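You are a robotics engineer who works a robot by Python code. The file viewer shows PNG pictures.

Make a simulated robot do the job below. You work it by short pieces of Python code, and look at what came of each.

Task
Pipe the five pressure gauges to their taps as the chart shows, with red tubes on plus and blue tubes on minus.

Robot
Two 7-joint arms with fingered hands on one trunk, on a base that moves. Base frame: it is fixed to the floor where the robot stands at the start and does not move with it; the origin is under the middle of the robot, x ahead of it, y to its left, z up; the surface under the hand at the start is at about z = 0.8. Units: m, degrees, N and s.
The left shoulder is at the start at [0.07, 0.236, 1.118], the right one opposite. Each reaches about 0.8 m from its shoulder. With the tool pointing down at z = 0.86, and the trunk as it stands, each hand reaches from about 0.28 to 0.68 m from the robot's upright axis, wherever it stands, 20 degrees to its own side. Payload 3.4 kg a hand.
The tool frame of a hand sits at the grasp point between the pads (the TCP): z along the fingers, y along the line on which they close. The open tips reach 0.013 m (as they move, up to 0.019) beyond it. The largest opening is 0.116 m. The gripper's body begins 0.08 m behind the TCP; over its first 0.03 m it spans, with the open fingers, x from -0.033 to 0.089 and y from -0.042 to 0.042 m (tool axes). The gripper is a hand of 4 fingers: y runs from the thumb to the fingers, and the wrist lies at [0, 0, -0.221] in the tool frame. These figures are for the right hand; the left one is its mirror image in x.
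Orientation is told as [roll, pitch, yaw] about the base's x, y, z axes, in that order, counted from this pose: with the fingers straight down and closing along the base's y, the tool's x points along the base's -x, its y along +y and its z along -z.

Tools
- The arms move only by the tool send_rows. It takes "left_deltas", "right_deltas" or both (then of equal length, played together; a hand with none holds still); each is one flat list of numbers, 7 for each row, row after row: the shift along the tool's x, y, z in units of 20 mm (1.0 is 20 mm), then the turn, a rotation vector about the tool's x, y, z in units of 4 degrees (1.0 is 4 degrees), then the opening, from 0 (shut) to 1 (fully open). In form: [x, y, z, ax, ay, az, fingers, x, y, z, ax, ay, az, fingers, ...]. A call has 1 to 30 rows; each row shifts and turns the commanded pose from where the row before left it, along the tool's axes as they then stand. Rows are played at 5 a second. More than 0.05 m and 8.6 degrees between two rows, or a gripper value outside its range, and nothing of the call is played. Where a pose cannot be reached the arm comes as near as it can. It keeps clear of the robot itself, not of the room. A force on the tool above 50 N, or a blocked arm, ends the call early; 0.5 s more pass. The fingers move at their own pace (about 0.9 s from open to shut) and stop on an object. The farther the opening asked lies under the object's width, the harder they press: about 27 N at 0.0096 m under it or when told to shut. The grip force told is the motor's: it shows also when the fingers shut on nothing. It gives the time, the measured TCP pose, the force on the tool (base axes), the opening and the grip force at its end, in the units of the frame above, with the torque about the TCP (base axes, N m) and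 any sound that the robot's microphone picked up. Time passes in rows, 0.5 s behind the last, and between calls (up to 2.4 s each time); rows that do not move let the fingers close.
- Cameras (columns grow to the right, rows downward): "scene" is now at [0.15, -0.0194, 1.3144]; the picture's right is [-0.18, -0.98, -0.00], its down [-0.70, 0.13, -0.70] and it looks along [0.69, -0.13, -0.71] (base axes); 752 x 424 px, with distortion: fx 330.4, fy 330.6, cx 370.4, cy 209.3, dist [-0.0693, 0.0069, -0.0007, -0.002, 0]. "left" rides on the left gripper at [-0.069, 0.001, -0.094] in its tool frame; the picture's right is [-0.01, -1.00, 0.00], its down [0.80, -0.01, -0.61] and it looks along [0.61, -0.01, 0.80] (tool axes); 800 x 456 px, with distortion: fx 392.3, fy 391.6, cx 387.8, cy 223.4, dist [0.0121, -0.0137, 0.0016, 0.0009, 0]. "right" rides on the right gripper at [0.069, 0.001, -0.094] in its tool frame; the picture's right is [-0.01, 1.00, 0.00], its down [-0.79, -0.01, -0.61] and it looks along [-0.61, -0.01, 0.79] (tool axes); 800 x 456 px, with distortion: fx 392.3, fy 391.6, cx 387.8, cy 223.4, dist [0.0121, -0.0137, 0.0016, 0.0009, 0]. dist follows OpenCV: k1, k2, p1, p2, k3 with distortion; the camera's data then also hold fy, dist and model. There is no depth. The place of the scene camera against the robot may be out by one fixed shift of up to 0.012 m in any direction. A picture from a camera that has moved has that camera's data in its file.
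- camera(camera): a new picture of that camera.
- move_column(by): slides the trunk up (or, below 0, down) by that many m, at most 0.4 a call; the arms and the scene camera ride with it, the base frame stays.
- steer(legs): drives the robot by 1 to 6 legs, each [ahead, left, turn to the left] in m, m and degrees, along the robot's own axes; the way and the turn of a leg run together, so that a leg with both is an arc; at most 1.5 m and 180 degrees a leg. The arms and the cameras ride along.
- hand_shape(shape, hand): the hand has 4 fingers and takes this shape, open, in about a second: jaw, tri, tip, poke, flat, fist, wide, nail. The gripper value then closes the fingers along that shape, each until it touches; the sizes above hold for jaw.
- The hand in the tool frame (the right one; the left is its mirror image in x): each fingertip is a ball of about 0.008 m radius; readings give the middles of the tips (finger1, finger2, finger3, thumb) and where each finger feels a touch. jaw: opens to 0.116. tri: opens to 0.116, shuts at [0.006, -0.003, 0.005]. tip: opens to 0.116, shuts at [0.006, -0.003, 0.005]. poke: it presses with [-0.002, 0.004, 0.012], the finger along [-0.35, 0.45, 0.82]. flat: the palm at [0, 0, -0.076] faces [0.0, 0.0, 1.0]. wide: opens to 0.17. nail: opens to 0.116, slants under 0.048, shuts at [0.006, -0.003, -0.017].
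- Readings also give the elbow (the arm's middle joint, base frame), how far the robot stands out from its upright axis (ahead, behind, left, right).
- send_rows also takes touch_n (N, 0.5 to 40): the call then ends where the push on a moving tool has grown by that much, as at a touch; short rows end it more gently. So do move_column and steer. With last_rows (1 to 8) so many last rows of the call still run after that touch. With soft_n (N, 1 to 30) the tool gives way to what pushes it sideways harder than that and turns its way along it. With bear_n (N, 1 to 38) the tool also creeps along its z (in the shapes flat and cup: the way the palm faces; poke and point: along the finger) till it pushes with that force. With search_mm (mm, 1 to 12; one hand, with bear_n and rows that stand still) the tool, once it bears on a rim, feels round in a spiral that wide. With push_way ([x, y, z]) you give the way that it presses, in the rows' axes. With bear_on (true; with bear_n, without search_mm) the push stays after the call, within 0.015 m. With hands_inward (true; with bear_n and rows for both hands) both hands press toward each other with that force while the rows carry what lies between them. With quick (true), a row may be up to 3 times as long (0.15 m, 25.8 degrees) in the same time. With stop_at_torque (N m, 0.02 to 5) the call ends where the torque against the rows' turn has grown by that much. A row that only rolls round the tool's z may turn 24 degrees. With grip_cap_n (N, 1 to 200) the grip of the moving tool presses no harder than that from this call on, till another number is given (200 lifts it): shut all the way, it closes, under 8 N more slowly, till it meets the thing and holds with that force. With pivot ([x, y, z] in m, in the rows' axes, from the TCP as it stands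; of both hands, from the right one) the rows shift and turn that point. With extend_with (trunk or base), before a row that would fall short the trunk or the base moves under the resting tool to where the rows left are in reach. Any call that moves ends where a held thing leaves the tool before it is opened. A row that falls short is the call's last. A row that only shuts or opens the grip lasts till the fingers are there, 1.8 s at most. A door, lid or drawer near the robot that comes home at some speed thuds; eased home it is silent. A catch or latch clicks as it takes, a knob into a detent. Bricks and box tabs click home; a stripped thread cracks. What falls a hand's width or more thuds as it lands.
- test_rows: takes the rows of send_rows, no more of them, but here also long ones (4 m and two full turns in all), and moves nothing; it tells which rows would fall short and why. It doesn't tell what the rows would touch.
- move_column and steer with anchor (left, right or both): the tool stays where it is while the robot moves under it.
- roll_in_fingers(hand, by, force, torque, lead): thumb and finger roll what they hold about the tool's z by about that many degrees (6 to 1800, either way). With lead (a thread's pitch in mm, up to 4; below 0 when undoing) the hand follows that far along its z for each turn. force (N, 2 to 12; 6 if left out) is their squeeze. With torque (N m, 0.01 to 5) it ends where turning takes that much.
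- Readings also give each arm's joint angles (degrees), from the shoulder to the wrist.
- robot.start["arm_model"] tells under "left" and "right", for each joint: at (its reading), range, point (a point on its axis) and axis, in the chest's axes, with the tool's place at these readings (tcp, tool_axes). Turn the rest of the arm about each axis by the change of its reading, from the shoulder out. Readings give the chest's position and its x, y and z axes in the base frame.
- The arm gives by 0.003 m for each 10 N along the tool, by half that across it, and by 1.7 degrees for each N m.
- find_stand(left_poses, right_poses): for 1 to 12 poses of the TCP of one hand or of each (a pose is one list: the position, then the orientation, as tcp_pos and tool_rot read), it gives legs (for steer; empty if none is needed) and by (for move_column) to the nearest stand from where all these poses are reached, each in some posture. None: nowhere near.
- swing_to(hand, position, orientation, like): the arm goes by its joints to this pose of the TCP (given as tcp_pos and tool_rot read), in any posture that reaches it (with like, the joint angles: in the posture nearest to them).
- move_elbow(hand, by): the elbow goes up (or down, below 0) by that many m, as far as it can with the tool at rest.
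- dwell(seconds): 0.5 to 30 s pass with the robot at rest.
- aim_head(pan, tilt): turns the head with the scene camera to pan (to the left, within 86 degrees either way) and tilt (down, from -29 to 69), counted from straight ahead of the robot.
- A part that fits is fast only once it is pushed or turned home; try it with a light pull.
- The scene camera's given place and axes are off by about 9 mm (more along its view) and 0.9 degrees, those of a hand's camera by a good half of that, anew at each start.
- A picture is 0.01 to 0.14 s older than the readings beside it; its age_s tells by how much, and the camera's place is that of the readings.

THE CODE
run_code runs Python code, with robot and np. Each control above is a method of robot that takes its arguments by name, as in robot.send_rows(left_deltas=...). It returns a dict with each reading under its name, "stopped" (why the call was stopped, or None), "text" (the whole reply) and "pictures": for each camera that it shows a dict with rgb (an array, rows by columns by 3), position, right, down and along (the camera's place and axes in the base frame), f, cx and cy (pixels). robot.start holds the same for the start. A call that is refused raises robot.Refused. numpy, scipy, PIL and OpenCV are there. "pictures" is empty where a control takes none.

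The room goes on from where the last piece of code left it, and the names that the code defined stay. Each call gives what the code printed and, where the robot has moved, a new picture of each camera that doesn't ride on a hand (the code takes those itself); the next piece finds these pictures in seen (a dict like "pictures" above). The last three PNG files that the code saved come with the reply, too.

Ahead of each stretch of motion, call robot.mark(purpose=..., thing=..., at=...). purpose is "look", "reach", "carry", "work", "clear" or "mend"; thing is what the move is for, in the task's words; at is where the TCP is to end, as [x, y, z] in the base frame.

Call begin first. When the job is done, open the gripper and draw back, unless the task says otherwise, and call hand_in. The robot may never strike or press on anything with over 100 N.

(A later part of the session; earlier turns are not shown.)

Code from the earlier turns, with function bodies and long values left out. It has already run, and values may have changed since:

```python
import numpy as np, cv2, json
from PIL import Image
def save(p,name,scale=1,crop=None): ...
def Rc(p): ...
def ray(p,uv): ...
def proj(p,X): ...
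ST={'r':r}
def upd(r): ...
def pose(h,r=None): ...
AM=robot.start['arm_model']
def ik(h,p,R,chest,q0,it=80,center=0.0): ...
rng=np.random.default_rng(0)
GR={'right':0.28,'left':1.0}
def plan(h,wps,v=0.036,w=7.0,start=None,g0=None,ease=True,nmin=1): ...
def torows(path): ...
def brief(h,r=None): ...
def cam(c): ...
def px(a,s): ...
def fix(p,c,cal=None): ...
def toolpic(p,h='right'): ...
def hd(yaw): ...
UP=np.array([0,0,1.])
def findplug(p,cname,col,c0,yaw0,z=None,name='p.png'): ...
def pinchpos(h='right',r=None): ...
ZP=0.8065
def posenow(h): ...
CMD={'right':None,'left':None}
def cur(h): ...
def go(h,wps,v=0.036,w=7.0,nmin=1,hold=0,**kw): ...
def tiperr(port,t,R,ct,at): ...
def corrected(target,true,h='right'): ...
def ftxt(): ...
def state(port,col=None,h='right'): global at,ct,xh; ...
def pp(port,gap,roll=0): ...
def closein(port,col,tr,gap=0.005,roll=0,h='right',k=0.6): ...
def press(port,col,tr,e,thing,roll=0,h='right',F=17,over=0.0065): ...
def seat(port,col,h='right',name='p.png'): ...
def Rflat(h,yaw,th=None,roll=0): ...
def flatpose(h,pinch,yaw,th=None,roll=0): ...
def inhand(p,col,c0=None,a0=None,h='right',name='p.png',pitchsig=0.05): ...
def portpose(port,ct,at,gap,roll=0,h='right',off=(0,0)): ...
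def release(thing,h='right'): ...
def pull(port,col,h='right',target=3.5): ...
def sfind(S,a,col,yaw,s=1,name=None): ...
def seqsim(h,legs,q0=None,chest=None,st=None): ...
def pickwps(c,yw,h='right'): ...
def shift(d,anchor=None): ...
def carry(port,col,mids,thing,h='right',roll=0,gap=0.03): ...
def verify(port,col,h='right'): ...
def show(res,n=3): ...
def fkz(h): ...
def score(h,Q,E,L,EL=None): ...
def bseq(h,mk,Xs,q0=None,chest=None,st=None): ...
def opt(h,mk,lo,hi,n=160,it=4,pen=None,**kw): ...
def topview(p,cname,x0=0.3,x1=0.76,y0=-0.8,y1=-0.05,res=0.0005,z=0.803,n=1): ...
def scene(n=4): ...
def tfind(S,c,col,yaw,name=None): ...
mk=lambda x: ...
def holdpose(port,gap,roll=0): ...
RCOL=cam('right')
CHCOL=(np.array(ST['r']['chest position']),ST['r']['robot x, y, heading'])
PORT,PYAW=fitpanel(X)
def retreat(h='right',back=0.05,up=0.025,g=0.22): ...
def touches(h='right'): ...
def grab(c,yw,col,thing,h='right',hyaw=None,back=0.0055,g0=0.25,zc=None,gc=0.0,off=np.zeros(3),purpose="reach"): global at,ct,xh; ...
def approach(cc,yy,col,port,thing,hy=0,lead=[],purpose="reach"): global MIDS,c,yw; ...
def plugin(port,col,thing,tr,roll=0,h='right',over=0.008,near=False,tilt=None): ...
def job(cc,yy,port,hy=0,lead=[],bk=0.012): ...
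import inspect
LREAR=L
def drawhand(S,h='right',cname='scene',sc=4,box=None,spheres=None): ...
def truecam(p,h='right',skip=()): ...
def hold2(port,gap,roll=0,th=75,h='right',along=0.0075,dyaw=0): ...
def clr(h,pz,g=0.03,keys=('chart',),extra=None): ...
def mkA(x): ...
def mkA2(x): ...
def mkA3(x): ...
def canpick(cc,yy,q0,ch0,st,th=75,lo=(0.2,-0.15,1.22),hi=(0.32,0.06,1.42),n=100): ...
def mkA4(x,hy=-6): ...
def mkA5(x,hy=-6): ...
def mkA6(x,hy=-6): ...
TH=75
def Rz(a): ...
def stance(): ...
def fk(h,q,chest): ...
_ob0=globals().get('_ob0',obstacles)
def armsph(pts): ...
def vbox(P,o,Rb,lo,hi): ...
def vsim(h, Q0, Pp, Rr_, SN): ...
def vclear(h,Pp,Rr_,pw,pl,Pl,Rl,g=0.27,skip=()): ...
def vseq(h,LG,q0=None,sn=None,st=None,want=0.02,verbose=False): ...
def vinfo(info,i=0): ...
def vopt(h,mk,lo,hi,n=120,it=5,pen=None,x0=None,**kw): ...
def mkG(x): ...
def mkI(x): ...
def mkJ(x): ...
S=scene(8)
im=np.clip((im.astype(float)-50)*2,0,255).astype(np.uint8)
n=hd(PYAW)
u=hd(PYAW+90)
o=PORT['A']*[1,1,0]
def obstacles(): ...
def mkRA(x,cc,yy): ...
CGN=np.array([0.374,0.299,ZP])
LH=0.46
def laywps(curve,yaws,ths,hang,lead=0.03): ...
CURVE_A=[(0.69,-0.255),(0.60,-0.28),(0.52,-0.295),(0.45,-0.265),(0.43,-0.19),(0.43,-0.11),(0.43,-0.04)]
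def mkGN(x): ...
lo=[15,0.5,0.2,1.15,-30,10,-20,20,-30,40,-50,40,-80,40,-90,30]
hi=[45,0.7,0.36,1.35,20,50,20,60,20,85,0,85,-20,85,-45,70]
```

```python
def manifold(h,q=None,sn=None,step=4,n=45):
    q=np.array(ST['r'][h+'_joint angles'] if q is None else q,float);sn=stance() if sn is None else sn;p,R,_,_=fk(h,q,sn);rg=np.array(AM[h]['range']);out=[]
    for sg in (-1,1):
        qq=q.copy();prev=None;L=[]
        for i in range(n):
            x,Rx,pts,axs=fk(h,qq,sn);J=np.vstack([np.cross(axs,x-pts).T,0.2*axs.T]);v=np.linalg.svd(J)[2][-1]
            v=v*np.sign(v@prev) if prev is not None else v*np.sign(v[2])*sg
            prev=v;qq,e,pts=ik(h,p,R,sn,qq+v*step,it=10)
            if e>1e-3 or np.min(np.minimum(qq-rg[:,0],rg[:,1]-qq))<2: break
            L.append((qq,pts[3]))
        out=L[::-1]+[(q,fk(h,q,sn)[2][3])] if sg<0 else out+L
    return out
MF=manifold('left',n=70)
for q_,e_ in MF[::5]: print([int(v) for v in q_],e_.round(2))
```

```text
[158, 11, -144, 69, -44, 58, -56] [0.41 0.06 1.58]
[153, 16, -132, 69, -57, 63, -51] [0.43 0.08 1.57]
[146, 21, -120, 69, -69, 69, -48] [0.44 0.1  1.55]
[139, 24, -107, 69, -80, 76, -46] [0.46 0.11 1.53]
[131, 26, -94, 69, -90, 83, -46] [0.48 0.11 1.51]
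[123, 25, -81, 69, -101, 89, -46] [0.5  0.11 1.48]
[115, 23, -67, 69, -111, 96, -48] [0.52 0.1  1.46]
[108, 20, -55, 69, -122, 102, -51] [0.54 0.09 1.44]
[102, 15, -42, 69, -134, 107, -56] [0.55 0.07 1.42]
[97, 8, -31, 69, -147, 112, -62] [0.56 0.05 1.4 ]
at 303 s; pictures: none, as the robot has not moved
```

```python
src=inspect.getsource(vseq).replace("Q=np.tile(np.array(ST['r'][h+'_joint angles'] if q0 is None else q0,float),(N,1))","Q=np.array(q0,float) if np.ndim(q0)==2 else np.tile(np.array(ST['r'][h+'_joint angles'] if q0 is None else q0,float),(N,1))")
exec(src)
def vopt(h,mk,lo,hi,n=120,it=5,pen=None,x0=None,q0f=None,**kw):
    lo=np.array(lo,float);hi=np.array(hi,float);Xs=rng.uniform(lo,hi,(n,len(lo)))
    if x0 is not None: Xs[0]=x0;Xs[1:n//2]=np.clip(x0+rng.normal(0,.1,(n//2-1,len(lo)))*(hi-lo),lo,hi)
    for k in range(it):
        if q0f: kw['q0']=np.array([q0f(x) for x in Xs])
        sc,info=vseq(h,[mk(x) for x in Xs],**kw)
        if pen: sc=sc-np.array([pen(x) for x in Xs])
        o=np.argsort(-sc);el=Xs[o[:max(6,n//14)]]
        if k<it-1:
            m=n-len(el);a=el[rng.integers(0,len(el),m)];b=el[rng.integers(0,len(el),m)];mix=np.where(rng.random(a.shape)<0.5,a,b)
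            Xs=np.vstack([el,np.clip(mix+rng.normal(0,1,(m,len(lo)))*(hi-lo)*0.17*0.68**k,lo,hi)])
    i=o[0];print('score',sc[i].round(1),'x',[round(float(v),3) for v in Xs[i]]);vinfo(info,i);return Xs[i]
def mkGN2(x):
    L=mkGN(x);return [('to',[x[17],x[18],x[19],x[20]])]+L
XG=vopt('left',mkGN2,lo+[20,0.1,-0.25,1.3,-15],hi+[len(MF)-6,0.223,-0.12,1.42,8],n=110,it=6,q0f=lambda x:MF[int(x[16])][0]);print(MF[int(XG[16])])
```

```text
score -6.6 x [18.236, 0.626, 0.2, 1.219, -27.577, 27.212, -14.919, 37.925, -4.387, 76.345, -36.311, 44.938, -61.287, 43.348, -78.622, 33.073, 32.131, 0.127, -0.177, 1.4, 8.0]
  marg 19 err 0.0000 spd 9 len 24 [29, 70, -93, 84, -140, 13, -44] {}
  marg 29 err 0.0000 spd 13 len 32 [90, 6, -74, 70, -89, 61, -96] {}
  marg 24 err 0.0000 spd 9 len 19 [59, 27, -124, 85, -114, 27, -114] {'chart': 0.027}
(array([ 112.3488,   22.4515,  -62.615 ,   69.781 , -116.1327,   98.7926,  -49.8007]), array([0.5263, 0.0994, 1.4509]))
at 303 s; pictures: none, as the robot has not moved
```

```python
x0=XG.copy();x0[19]=1.337;x0[20]=0
XG2=vopt('left',mkGN2,lo+[20,0.06,-0.22,1.3365,-0.1],hi+[len(MF)-6,0.2,-0.1,1.3375,0.1],n=110,it=6,x0=x0,q0f=lambda x:MF[int(x[16])][0]);print(MF[int(XG2[16])])
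cc=np.array([0.664,-0.262,ZP]);sn=XG2[17:21]
xb=vopt('right',lambda x:mkRA(x,cc,15),list(sn-1e-4)+[0.5,-0.42,0,50,5,65,20],list(sn+1e-4)+[0.66,-0.28,45,85,40,90,70],n=60,it=3)
```

```text
score -5.6 x [15.0, 0.558, 0.2, 1.154, -23.448, 34.746, -19.537, 35.332, 13.127, 73.369, -30.578, 45.927, -42.15, 48.811, -88.184, 30.0, 25.855, 0.087, -0.158, 1.337, -0.013]
  marg 18 err 0.0000 spd 14 len 23 [69, 82, -132, 99, -137, 18, -36] {}
  marg 19 err 0.0000 spd 14 len 32 [109, 14, -91, 76, -92, 52, -63] {}
  marg 20 err 0.0000 spd 8 len 19 [74, 30, -132, 98, -115, 29, -97] {'chart': 0.027}
(array([ 123.22  ,   25.7181,  -81.079 ,   69.7867, -101.2163,   89.8184,  -46.7603]), array([0.5025, 0.1117, 1.4842]))
score -42.6 x [0.087, -0.158, 1.337, -0.013, 0.572, -0.361, 1.088, 85.0, 28.177, 86.987, 59.935]
  marg 21 err 0.0000 spd 15 len 8 [37, 21, -95, 55, -61, -39, -133] {}
  marg 6 err 0.0144 spd 17 len 15 [38, -6, -97, 8, -98, -49, -1] {'panel': 0.005, 'table': 0.035, 'chart': 0.031}
at 303 s; pictures: none, as the robot has not moved
```

```python
sn0=stance()
def mkGN3(x):
    thg=x[0];yg=x[18]
    return [('to',[sn0[0],sn0[1],x[17],sn0[3]]),('rows',[flatpose('left',[x[1],x[2],x[3]],x[4],x[5]),flatpose('left',CGN+0.09*UP,yg,thg),flatpose('left',CGN,yg,thg)]),
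            ('rows',[flatpose('left',CGN+[0.02,0,0.07],yg,thg),flatpose('left',[0.58,0.33,1.1],x[6],x[7]),flatpose('left',[0.75,0.28,1.31],x[8],x[9]),flatpose('left',[0.73,-0.02,1.32],x[10],x[11]),flatpose('left',[0.69,-0.24,1.31],x[12],x[13])],{'g':0.05}),
            ('rows',laywps(CURVE_A,([0,0.5,1],[x[12],x[14],-90]),([0,0.5,1],[x[13],x[15],thg]),0.04),{'g':0.05,'want':0.012})]
lo3=[5,0.5,0.1,1.1,-40,0,-30,10,-30,40,-50,40,-80,40,-110,20,20,1.33,-3];hi3=[40,0.72,0.38,1.35,30,50,30,60,30,85,10,85,-20,85,-45,80,len(MF)-6,1.425,3]
XG3=vopt('left',mkGN3,lo3,hi3,n=130,it=7,q0f=lambda x:MF[int(x[16])][0]);print(MF[int(XG3[16])])
```

```text
score -11.1 x [5.155, 0.671, 0.197, 1.181, -27.275, 12.316, -17.253, 32.427, 6.771, 49.336, -33.518, 54.206, -74.572, 51.01, -110.0, 27.533, 34.192, 1.421, -2.9]
  marg 13 err 0.0005 spd 10 len 27 [30, 75, -112, 77, -106, 3, -70] {'chart': 0.033}
  marg 16 err 0.0000 spd 12 len 32 [71, 38, -61, 111, -91, 60, -97] {}
  marg 13 err 0.0000 spd 9 len 19 [31, 44, -104, 99, -152, 48, -95] {'chart': 0.029}
(array([ 109.5198,   20.9371,  -57.5177,   69.7797, -120.6111,  101.2136,  -51.1289]), array([0.5323, 0.0936, 1.4416]))
at 303 s; pictures: none, as the robot has not moved
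```

```python
I0=int(np.argmin([np.abs(q_-ST['r']['left_joint angles']).max() for q_,e_ in MF]));print(I0)
def mkGN4(x):
    L=mkGN3(np.r_[x[:17],1.337,0]);return [('to',[x[17],x[18],sn0[2],sn0[3]])]+L[1:]
lo4=[12,0.45,0.1,1.05,-40,0,-30,10,-30,40,-50,40,-80,40,-110,20,I0,0.02,-0.22];hi4=[40,0.72,0.38,1.35,30,50,30,60,30,85,10,85,-20,85,-45,80,len(MF)-8,0.16,-0.2]
x0=np.r_[XG2[:17],0.087,-0.2]
XG4=vopt('left',mkGN4,lo4,hi4,n=120,it=6,x0=x0,q0f=lambda x:MF[int(x[16])][0]);print(MF[int(XG4[16])])
x0[16]=I0;hi5=list(hi4);hi5[16]=I0+0.5
XG5=vopt('left',mkGN4,lo4,hi5,n=120,it=6,x0=x0,q0f=lambda x:MF[int(x[16])][0])
```

```text
12
score -5.6 x [12.01, 0.519, 0.173, 1.136, -38.427, 30.559, -17.988, 27.34, 7.446, 67.24, -26.434, 40.747, -44.837, 55.126, -93.855, 20.74, 25.796, 0.103, -0.201]
  marg 18 err 0.0000 spd 10 len 23 [71, 84, -134, 92, -110, 15, -64] {}
  marg 19 err 0.0000 spd 12 len 32 [107, 29, -91, 93, -97, 45, -61] {}
  marg 20 err 0.0000 spd 7 len 19 [73, 38, -131, 103, -120, 33, -98] {'chart': 0.028}
(array([ 123.22  ,   25.7181,  -81.079 ,   69.7867, -101.2163,   89.8184,  -46.7603]), array([0.5025, 0.1117, 1.4842]))
score -13.6 x [12.0, 0.672, 0.268, 1.193, -37.404, 50.0, -18.903, 16.961, -4.224, 78.33, -20.621, 44.276, -46.751, 52.305, -102.85, 22.516, 12.119, 0.02, -0.206]
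  marg 12 err 0.0000 spd 11 len 26 [77, 70, -140, 79, -81, 17, -82] {}
  marg 11 err 0.0000 spd 10 len 33 [114, 14, -108, 61, -59, 39, -94] {}
  marg 13 err 0.0000 spd 10 len 19 [80, 27, -139, 86, -87, 26, -122] {'chart': 0.028}
at 303 s; pictures: none, as the robot has not moved
```

```python
def vtest(h,wps,**o):
    sc,info=vseq(h,[[('rows',wps,o)]]);vinfo(info)
    path=plan(h,wps,0.036,7.0,start=cur(h))
    if len(path)>31: idx=np.round(np.linspace(0,len(path)-1,31)).astype(int); path=[path[i] for i in idx]
    t=robot.test_rows(**{h+'_deltas':[float(x) for x in torows(path).ravel()]})
    txt=[l for l in t['text'].split('\n') if 'fingertips at' not in l];print(len(path)-1,txt)
    return txt[0].startswith('every row is in reach') and min(v[0] for v in info[0][5].values())>o.get('need',0.005)
THG="red tube left of the chart"
robot.mark(purpose="reach",thing=THG,at=list(flatpose('left',CGN,0,12)[0]))
shift([0.103-sn0[0],-0.203-sn0[1],0])
r=upd(robot.move_elbow(hand='left',by=-0.06));CMD['left']=None;brief('left');print(r['left_elbow'])
x=XG4;wp=[flatpose('left',[x[1],x[2],x[3]],x[4],x[5])+(0.5,),flatpose('left',CGN+0.06*UP,0,14)+(0.26,)]
print(vtest('left',wp+[flatpose('left',CGN,0,14)]))
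```

```text
steer None
base [0.1046, -0.1996, 0.2] chest [0.1088, -0.2039, 1.3369]
right t 304.7 p [0.5414, -0.4311, 1.04] rot [0.6, 74.7, -178.1] F [0.2, -0.2, 0.0] w 0.0305 gf 0.0 q [35.0, 71.5, -92.7, 133.5, -46.2, -69.2, -160.0] stop None []
left t 306.1 p [0.7213, -0.0618, 1.4904] rot [0.0, -45.0, 0.2] F [-0.9, -0.2, 0.5] w 0.116 gf 0.1 q [123.4, 25.8, -81.5, 69.9, -100.9, 89.5, -46.5] stop None []
[0.3839, 0.1257, 1.483]
  marg 15 err 0.0000 spd 11 len 23 [73, 85, -137, 93, -115, 13, -61] {}
25 ['every row is in reach']
True
at 306 s; pictures: scene
```

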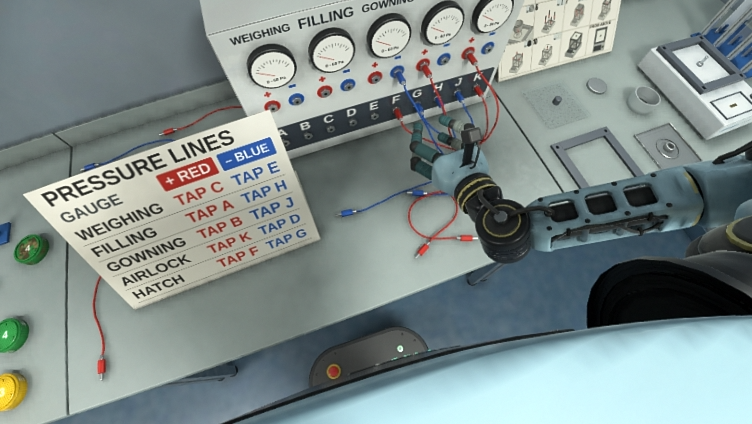

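```python
S=scene(4);cg,yg=sfind(S,(101,367),'r',180)
yh=yg-180
wp=[flatpose('left',[x[1],x[2],x[3]],x[4],x[5])+(0.5,),flatpose('left',cg+0.055*UP,yh,14)+(0.26,)]
if vtest('left',wp+[flatpose('left',cg,yh,14)]):
    robot.mark(purpose="reach",thing=THG,at=list(flatpose('left',cg,yh,14)[0]))
    go('left',wp);L=cam('left');LCOL=L;SNCOL=stance(),ST['r']['robot x, y, heading'];save(L,'l.png',1.5);c,yw=findplug(L,'left','r',cg,yg)
```

```text
plug [0.3728 0.3003 0.8065] 179.3 fill 0.96
  marg 15 err 0.0000 spd 10 len 23 [73, 85, -137, 93, -113, 13, -63] {}
25 ['every row is in reach']
left t 312.1 p [0.3885, 0.2989, 0.8712] rot [0.0, -14.1, -0.8] F [-0.9, -0.3, 0.3] w 0.0316 gf 0.0 q [73.4, 98.8, -126.5, 104.2, -110.4, 24.7, -74.3] stop None []
plug [0.3769 0.3012 0.8065] 178.4 fill 0.99
at 312 s; pictures: scene, l.png, p.png
```

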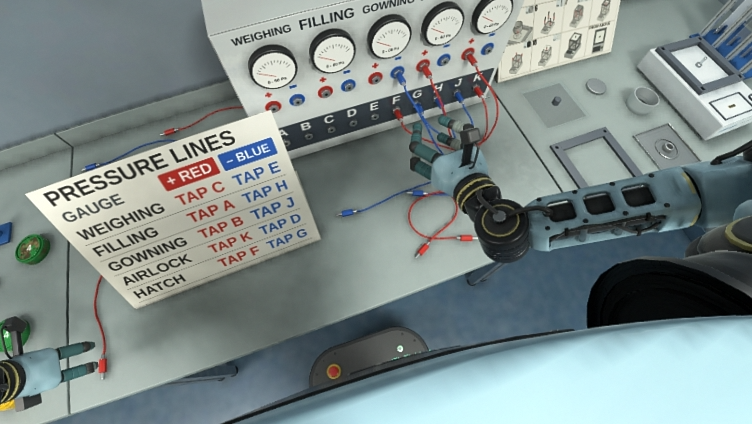

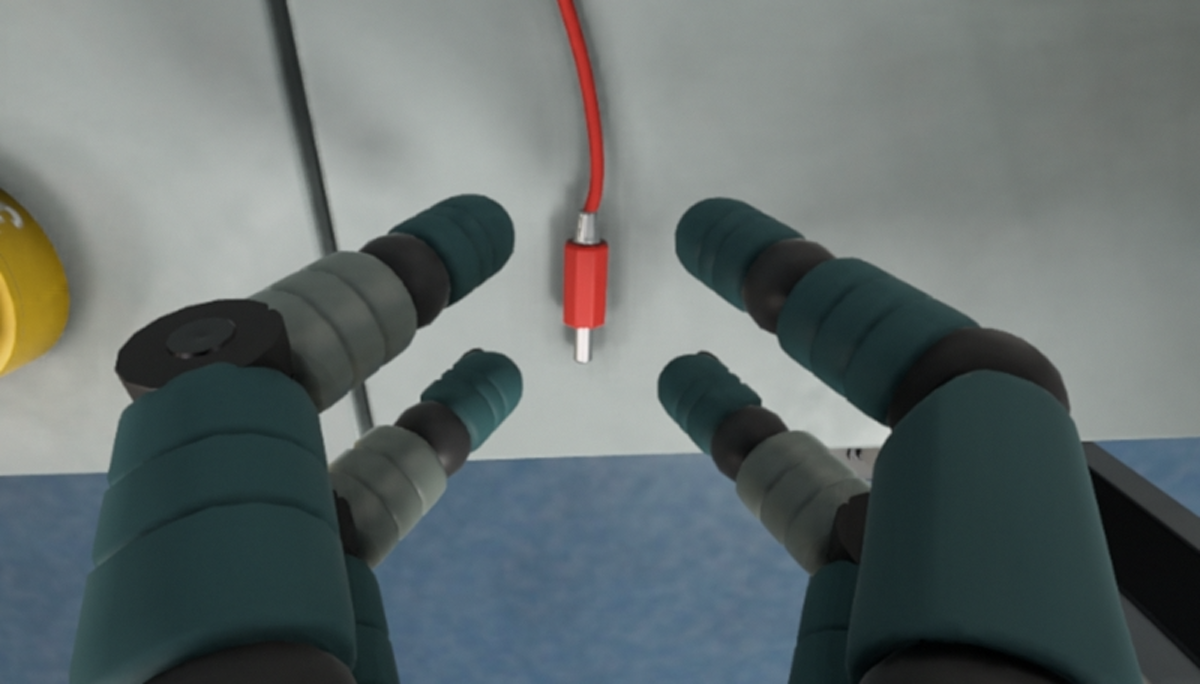

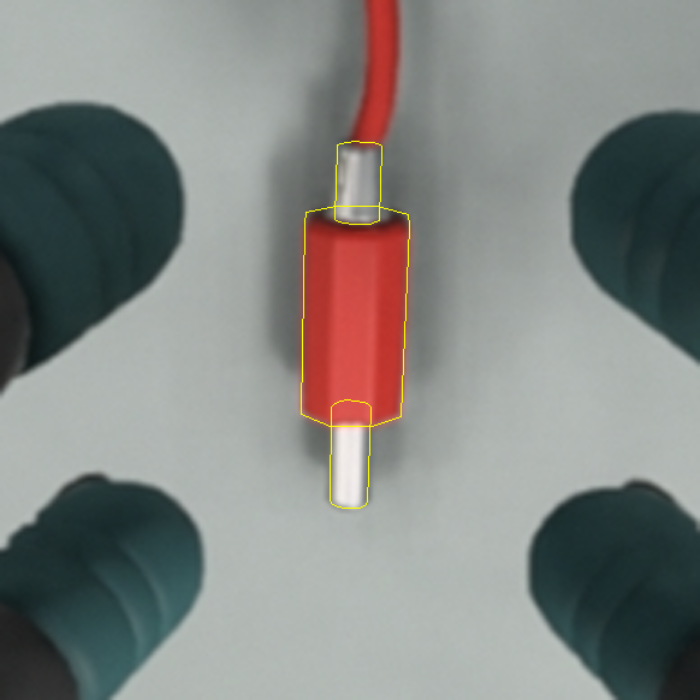

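```python
S=scene(6);SLH=S;TLH=pose('left')
q=fix(S,'scene');t,R=pose('left');sc=8;im=cv2.resize(S['rgb'],None,fx=sc,fy=sc,interpolation=cv2.INTER_CUBIC)
for xx in (0,0.033,0.045,0.057):
    for zz in (-0.08,-0.1,-0.12,-0.14):
        U=proj(q,t+R@[xx,0,zz])[0];cv2.drawMarker(im,tuple(((U+.5)*sc).astype(int).tolist()),(255,0,255),0,8,1)
Image.fromarray(im[300*sc:424*sc,0:130*sc]).save('t.png')
q=fix(toolpic(L,'left'),'left');sc=3;im=cv2.resize(L['rgb'],None,fx=sc,fy=sc,interpolation=cv2.INTER_CUBIC)
for tp in ST['r']['left_fingertips']:
    U=proj(q,np.array(tp))[0];d=(np.array(tp)-q['position'])@q['along'];cv2.circle(im,tuple(((U+.5)*sc).astype(int).tolist()),int(0.008/d*q['f']*sc),(255,255,0),1)
Image.fromarray(im[100*sc:320*sc,240*sc:560*sc]).save('l.png')
for nm,P,cn,base,pts_ in (('L',LCOL,'left',SNCOL[1],[(1100,443),(1198,523),(1086,443),(1198,540),(1095,597),(1160,668)]),('R',RCOL,'right',CHCOL[1],[(90,2),(354,398),(2,135),(175,305),(2,452),(75,498),(2,637),(78,655)])):
    q=fix(P,cn);print(nm,(q['position'][:2]-base[:2]).round(4),[(round(float(np.degrees(np.arctan2(*ray(q,px(a,1.5))[1][1::-1]))),1),round(float(ray(q,px(a,1.5))[1][2]),2)) for a in pts_])
```

```text
L [0.3288 0.5012] [(-122.7, -0.63), (-123.3, -0.54), (-123.4, -0.64), (-124.3, -0.53), (-132.8, -0.53), (-133.0, -0.46)]
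R [ 0.2142 -0.0258] [(154.0, -0.31), (153.0, -0.79), (164.1, -0.4), (162.8, -0.62), (-178.6, -0.64), (-178.3, -0.71), (-165.5, -0.73), (-165.6, -0.78)]
at 312 s; pictures: t.png, l.png
```

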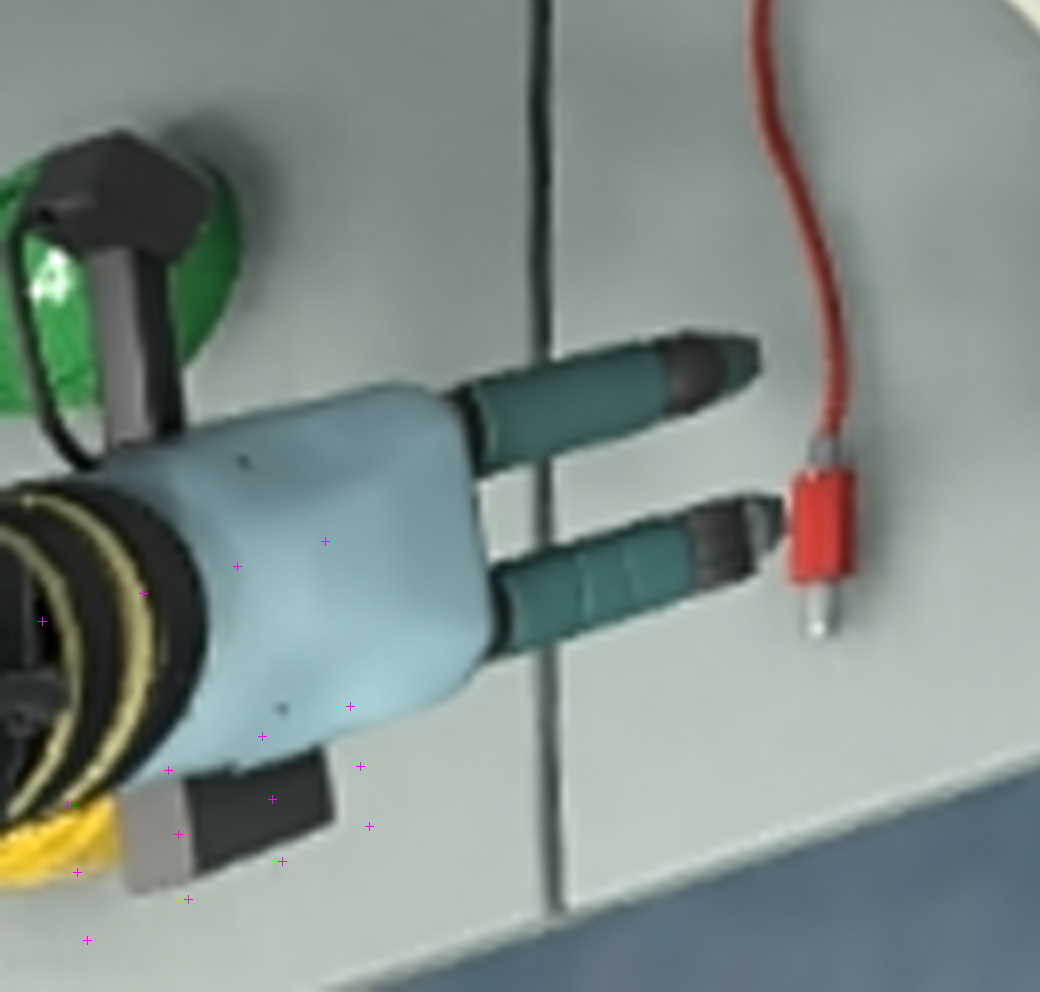

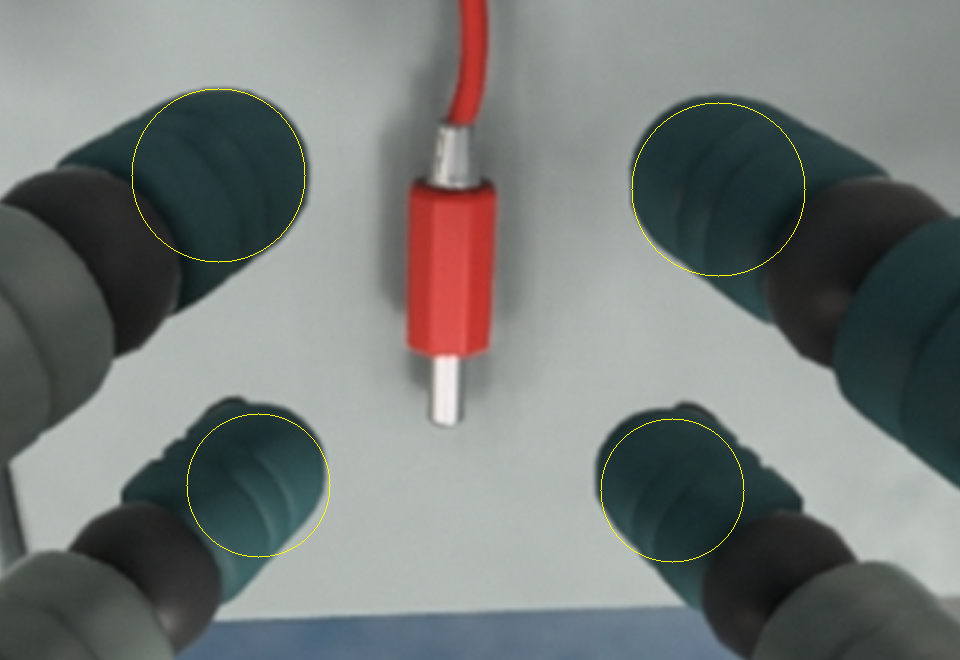

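```python
BLOCK=np.array([(-0.043,0,z,0.0125) for z in (-0.101,-0.11,-0.119)])
def fgrab(c,yw,col,thing,hyaw,th,h='left',g0=0.26,off=np.zeros(3),roll=0,pre=True,follow=True):
    """steep pinch of a plug's middle, for fetching"""
    global TH,ctL,atL
    fp=lambda g:flatpose(h,g,hyaw,th,roll)
    g=np.array(c)+off;g[2]=ZP+0.0015
    robot.mark(purpose="reach",thing=thing,at=list(fp(g)[0]))
    if pre:
        r=go(h,[fp(g+0.009*UP)+(g0,)],v=0.02)
        p=cam(h);c1,yw=findplug(p,h,col,c,yw,name='q.png')
        if np.linalg.norm(c1-c)>0.009 or np.linalg.norm(r[h+'_contact_force'])>5: print('STOP: plug moved or hand bears on something');return False
        c=c1
    g=np.array(c)+off;g[2]=ZP+0.0015+abs(np.sin(np.radians(roll)))*(0.008+0.058*g0);tr=posenow(h)
    a=corrected(fp(g+0.002*UP),tr,h);b=corrected(fp(g-0.0045*UP),tr,h)
    r=go(h,[a,b],v=0.003,w=4,touch_n=2.5);tc=touches(h)
    if tc[1] is None and tc[2] is None and r[h+'_contact_force'][2]<5:
        t,R=cur(h);r=go(h,[(t-0.005*UP,R)],v=0.002,touch_n=3);tc=touches(h)
    z0=pinchpos(h)[2];print('pinch at',pinchpos(h),'want',g)
    if z0>g[2]+0.002 or (tc[1] is None and tc[2] is None): print('STOP: touched high');save(cam(h),'l.png',1.5);return False
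    t,R=cur(h);dz=0.0002 if r['stopped'] else 0.0015
    go(h,[(t+UP*dz,R,g0),(t+UP*dz,R,0)],nmin=2,hold=2)
    p=cam(h);T0=TH;TH=th
    try: ctL,atL,xl=inhand(p,col,[0,0,0,0.3,-0.001],h=h)
    finally: TH=T0
    save(p,'l.png',1.5);ft=np.array(ST['r'][h+'_fingertips']);w=abs(ft[1,1]-ft[2,1]);tc=touches(h);print(ft,tc)
    ok=0.019<w<0.028 and abs(xl[0])<0.009;print('grip',ok,w);return ok
ok=fgrab(c,yw,'r',THG,yw-180,14)
```

```text
left t 313.4 p [0.3933, 0.2948, 0.827] rot [-0.1, -14.0, -1.4] F [-0.8, -0.3, 0.0] w 0.0316 gf 0.2 q [69.0, 88.9, -129.9, 96.3, -113.0, 16.4, -66.7] stop None []
plug [0.3785 0.301  0.8065] 178.5 fill 0.97
left t 315.1 p [0.3947, 0.3, 0.8188] rot [0.1, -13.8, -1.7] F [0.1, 0.3, 0.9] w 0.0308 gf 0.0 q [67.9, 86.7, -130.2, 93.5, -109.7, 14.7, -69.3] stop stopped in row 6 (left hand): the force on the tool changed by as much as was asked; the commanded pose now lies on the row's line, as far along as the tool got ['left_touch: [-, [0.0231, 0.0236, 0.0132], [0.0232, -0.0251, 0.0143], -]', "stopped in row 6 (left hand): the force on the tool changed by as much as was asked; the commanded pose now lies on the row's line, as far along as the tool got"]
pinch at [0.3774 0.3005 0.8094] want [0.3785 0.301  0.808 ]
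left t 317.3 p [0.3964, 0.2982, 0.8202] rot [-0.1, -14.1, -1.8] F [0.4, 0.4, 3.5] w 0.0022 gf 27.1 q [67.9, 86.8, -130.2, 93.5, -109.3, 14.4, -69.7] stop None ['left_touch: [-, [0.0189, 0.0059, 0.0072], [0.0196, -0.0068, 0.0061], -]']
in hand: along,lat,yaw,pitch,up [ 0.0011 -0.     -0.2429  0.3119 -0.001 ] fill 0.88
[[-0.0181  0.0057  0.0037]
 [ 0.0187  0.0098  0.0044]
 [ 0.0189 -0.0111  0.0056]
 [-0.0193 -0.0048  0.0025]] [None, [0.0189, 0.0059, 0.0072], [0.0196, -0.0068, 0.0061], None]
grip True 0.020900000000000002
at 317 s; pictures: scene, q.png, p.png, l.png
```

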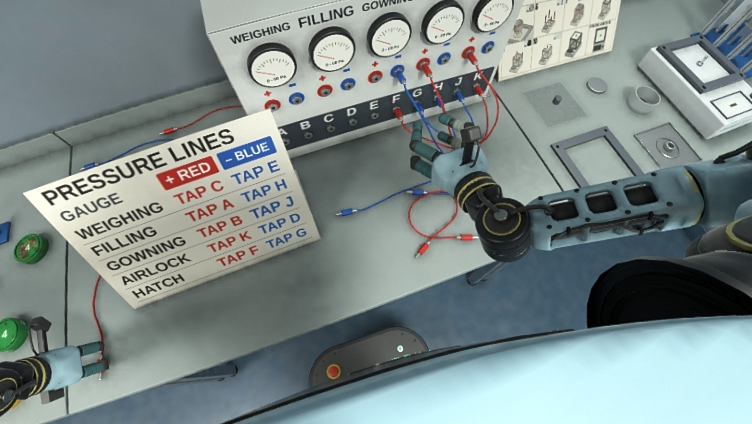

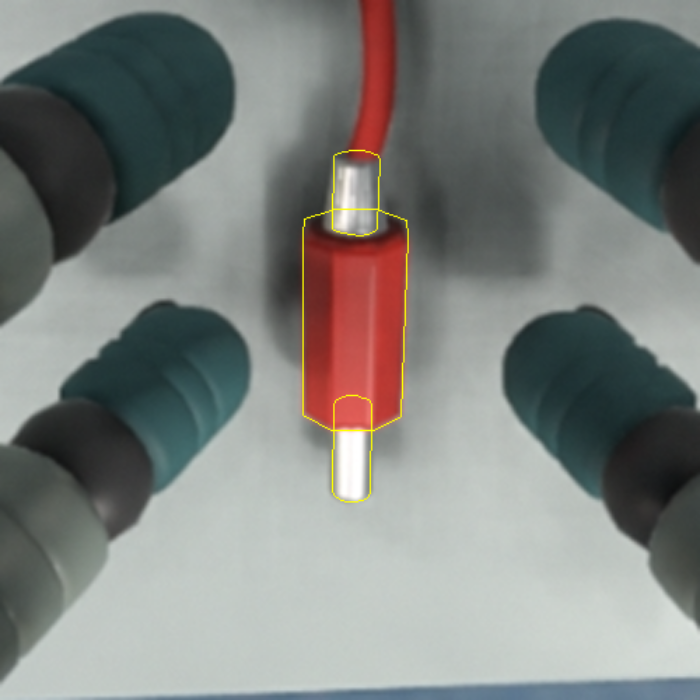

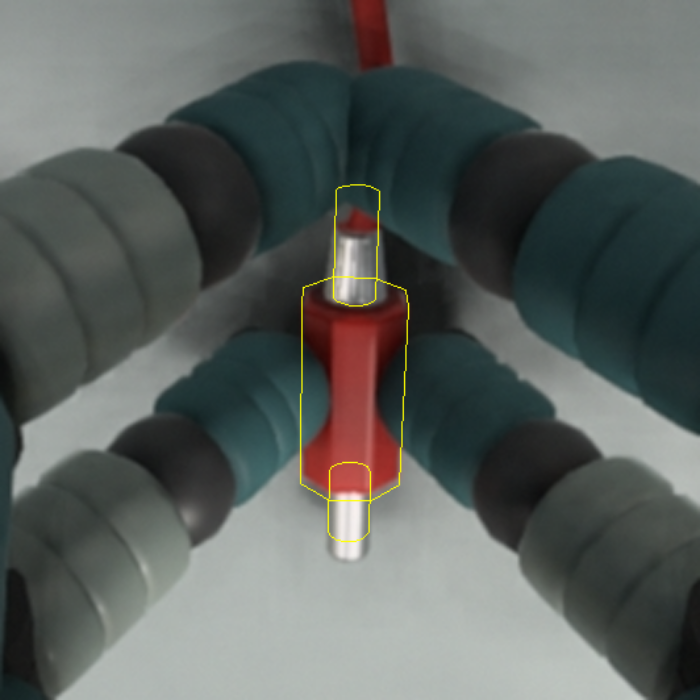

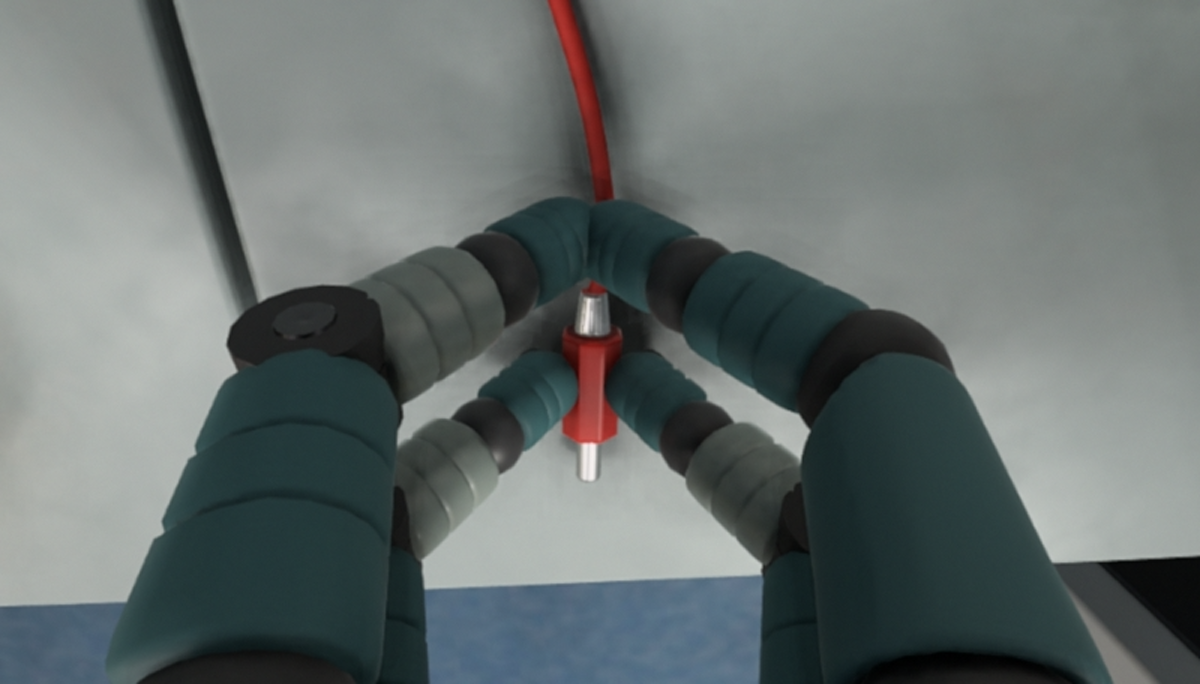

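```python
robot.mark(purpose="carry",thing=THG,at=[0.43,-0.05,0.82])
t,R=cur('left');go('left',[(t+[0.004,0,0.035],R)],v=0.02)
print(ST['r']['left_fingertips'],touches('left'));save(cam('left'),'l.png',1.5)
x=XG4;sn=stance()
def mkGC(x):
    return [('rows',[flatpose('left',[0.56,0.33,1.08],x[0],x[1]),flatpose('left',[0.75,0.29,1.31],x[2],x[3]),flatpose('left',[0.70,0.1,1.32],x[10],x[11]),flatpose('left',[0.68,-0.08,1.32],x[4],x[5]),flatpose('left',[0.68,-0.24,1.31],x[6],x[7])],{'g':0.05}),
            ('rows',laywps(CURVE_A,([0,0.5,1],[x[6],x[8],-90]),([0,0.5,1],[x[7],x[9],14]),0.04),{'g':0.05,'want':0.012})]
XC=vopt('left',mkGC,[-30,10,-30,40,-60,35,-80,35,-100,15,-45,35],[20,60,30,85,0,85,-20,85,-45,80,15,85],n=80,it=4,x0=np.r_[XG4[6:16],-10,55])
```

```text
left t 318.3 p [0.3996, 0.2999, 0.8536] rot [-0.2, -14.2, -1.8] F [0.8, 0.2, -0.1] w 0.0007 gf 27.2 q [70.8, 93.9, -125.9, 99.5, -106.8, 21.7, -76.0] stop None ['left_touch: [-, [0.0223, 0.0057, 0.0106], [0.0216, -0.006, 0.011], -]']
[[-0.0181, 0.0057, 0.0037], [0.0185, 0.0058, 0.0024], [0.0193, -0.0056, 0.003], [-0.0193, -0.0048, 0.0025]] [None, [0.0223, 0.0057, 0.0106], [0.0216, -0.006, 0.011], None]
score 2.8 x [-7.985, 26.761, -12.585, 62.023, -34.779, 40.631, -49.694, 63.317, -100.0, 50.764, -1.205, 52.192]
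  marg 34 err 0.0000 spd 13 len 31 [99, 34, -85, 100, -103, 38, -63] {}
  marg 22 err 0.0000 spd 11 len 18 [64, 45, -119, 103, -121, 38, -107] {'chart': 0.028}
at 318 s; pictures: scene, l.png
```

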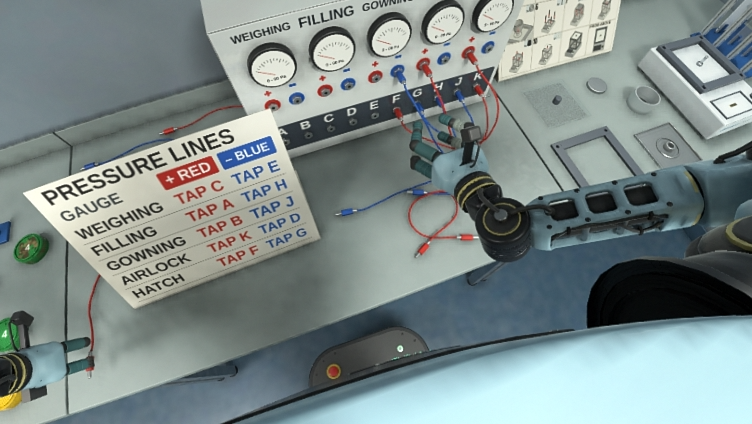

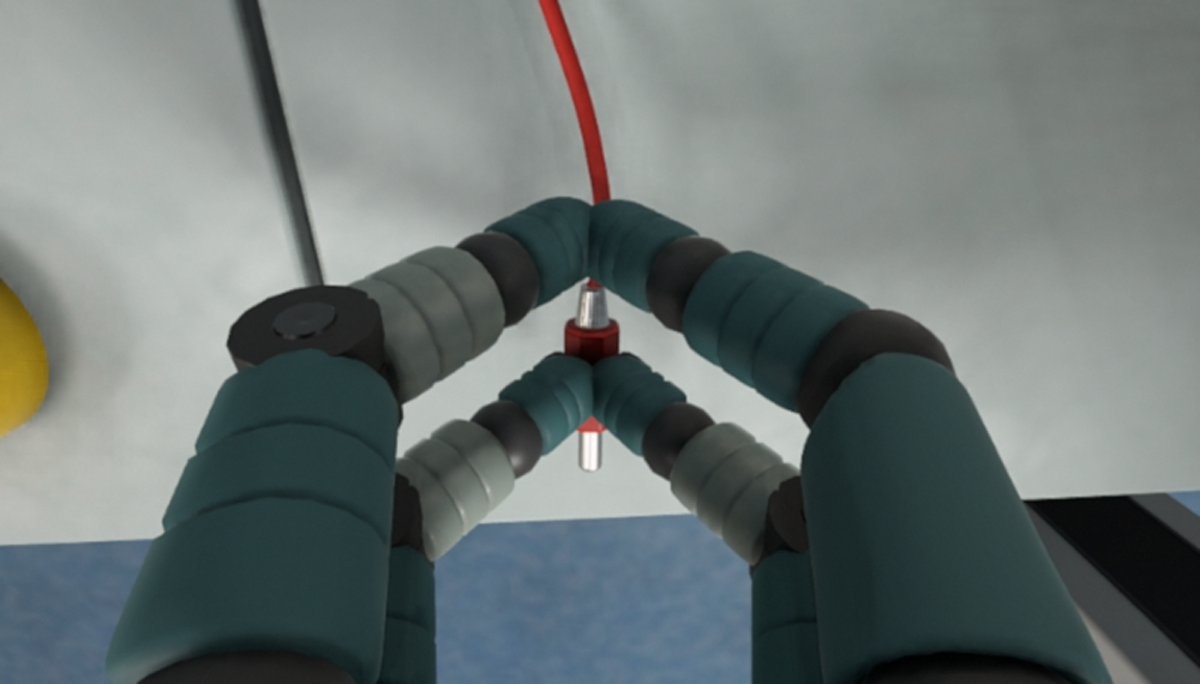

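```python
robot.mark(purpose="mend",thing=THG,at=list(t+[0,0,0.006]))
t1,R=cur('left')
go('left',[(t+[0,0,0.0065],R)],v=0.012,touch_n=2)
t1,R=cur('left');go('left',[(t1+UP*0.001,R,0.2),(t1+UP*0.014,R,0.3)],v=0.006)
r=upd(robot.hand_shape(shape='nail',hand='left'));GR['left']=r['left_grip_width']/0.116;CMD['left']=None;brief('left');print(r['left_fingertips'],r['left_grip_width'])
L=cam('left');save(L,'l.png',1.5);c,yw=findplug(L,'left','r',c,yw)
```

```text
left t 320.4 p [0.3966, 0.2997, 0.8258] rot [-0.2, -14.2, -1.8] F [-0.5, -0.5, 2.6] w 0.0007 gf 27.0 q [67.4, 88.2, -128.4, 94.6, -108.7, 15.6, -71.2] stop stopped in row 4 (left hand): the force on the tool changed by as much as was asked; the commanded pose now lies on the row's line, as far along as the tool got ['left_touch: [-, [0.0216, 0.0059, 0.0113], [0.0218, -0.0063, 0.0108], -]', "stopped in row 4 (left hand): the force on the tool changed by as much as was asked; the commanded pose now lies on the row's line, as far along as the tool got"]
left t 321.8 p [0.3953, 0.3005, 0.8395] rot [-0.2, -14.2, -1.8] F [0.6, 0.9, -0.4] w 0.0346 gf 0.0 q [68.4, 91.4, -126.9, 97.5, -108.5, 18.2, -73.0] stop None []
left t 322.7 p [0.3952, 0.3004, 0.8395] rot [-0.2, -14.2, -1.8] F [-0.5, 0.1, 0.1] w 0.1159 gf 0.1 q [68.3, 91.4, -126.8, 97.4, -108.4, 18.2, -73.1] stop None []
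[[-0.019, 0.0636, 0.0048], [0.0181, 0.0652, 0.0053], [0.0187, -0.064, 0.005], [-0.0189, -0.0639, 0.0055]] 0.1159
plug [0.378  0.3026 0.8065] 177.9 fill 0.97
at 323 s; pictures: scene, l.png, p.png
```

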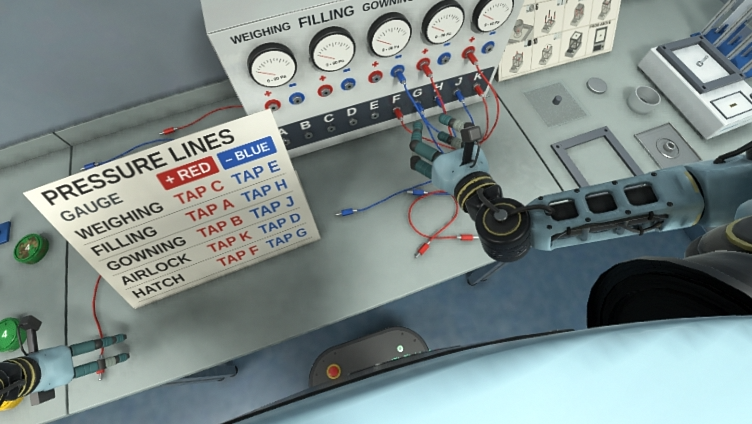

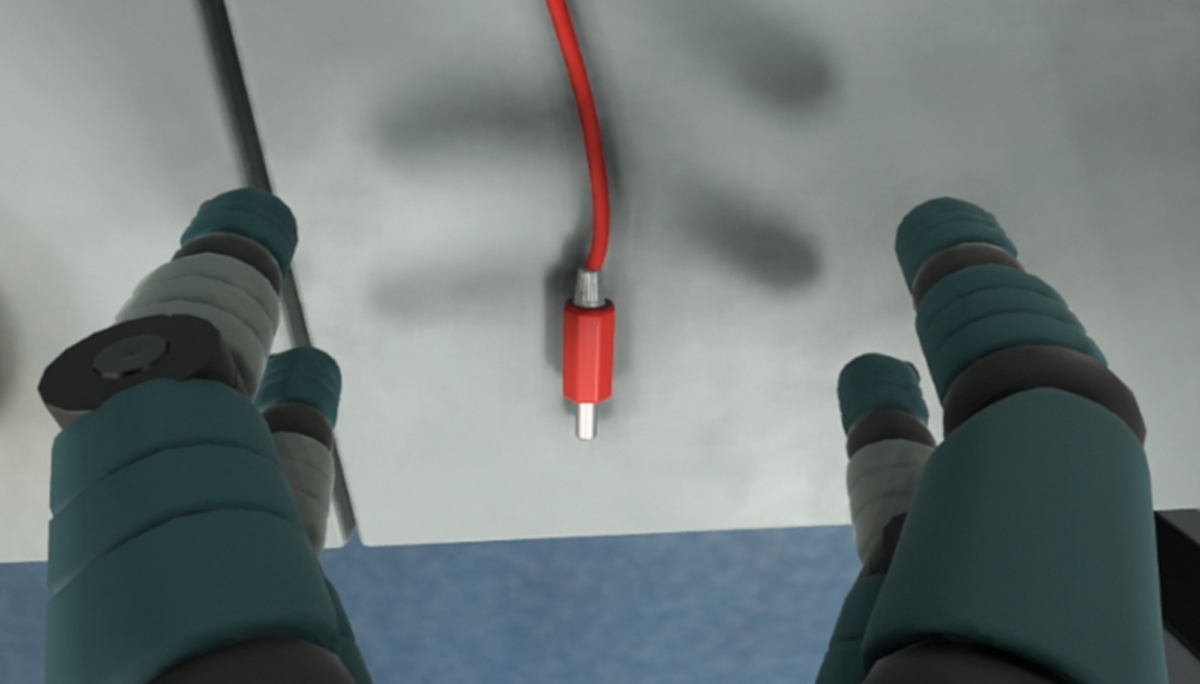

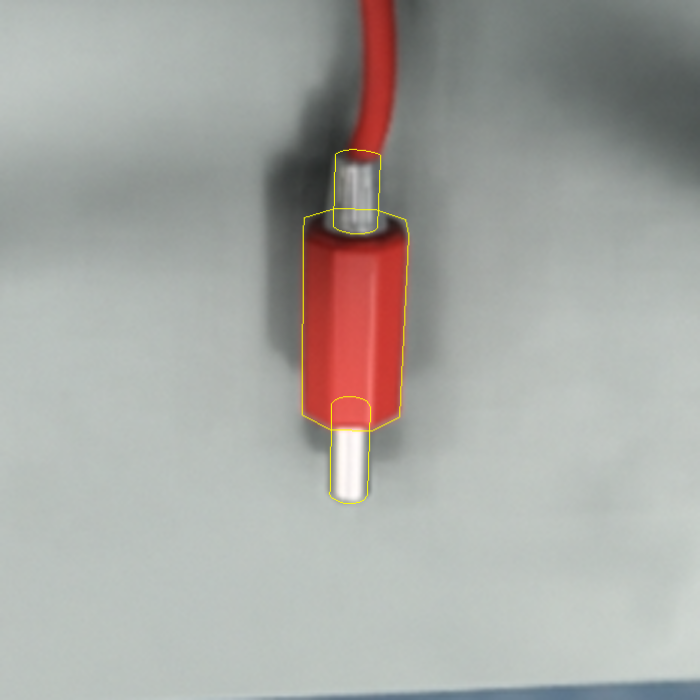

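```python
t,R=cur('left');g=c.copy();g[2]=ZP+0.012
tgt=flatpose('left',g,yw-180,14)
robot.mark(purpose="reach",thing=THG,at=list(flatpose('left',c,yw-180,14)[0]))
go('left',[(t,R,0.6),tgt+(0.21,)],nmin=4,hold=1)
print(ST['r']['left_fingertips']);L=cam('left');save(L,'l.png',1.5);c,yw=findplug(L,'left','r',c,yw)
```

```text
left t 324.2 p [0.3953, 0.2999, 0.8287] rot [0.1, -14.2, -2.4] F [-0.3, 1.1, -0.4] w 0.0279 gf 3.4 q [67.1, 89.3, -127.7, 95.7, -110.6, 16.1, -70.4] stop None []
[[-0.0186, 0.0223, -0.0163], [0.0194, 0.0222, -0.0169], [0.019, -0.022, -0.0166], [-0.0188, -0.0221, -0.0166]]
plug [0.378  0.3018 0.8065] 178.4 fill 0.98
at 324 s; pictures: scene, l.png, p.png
```

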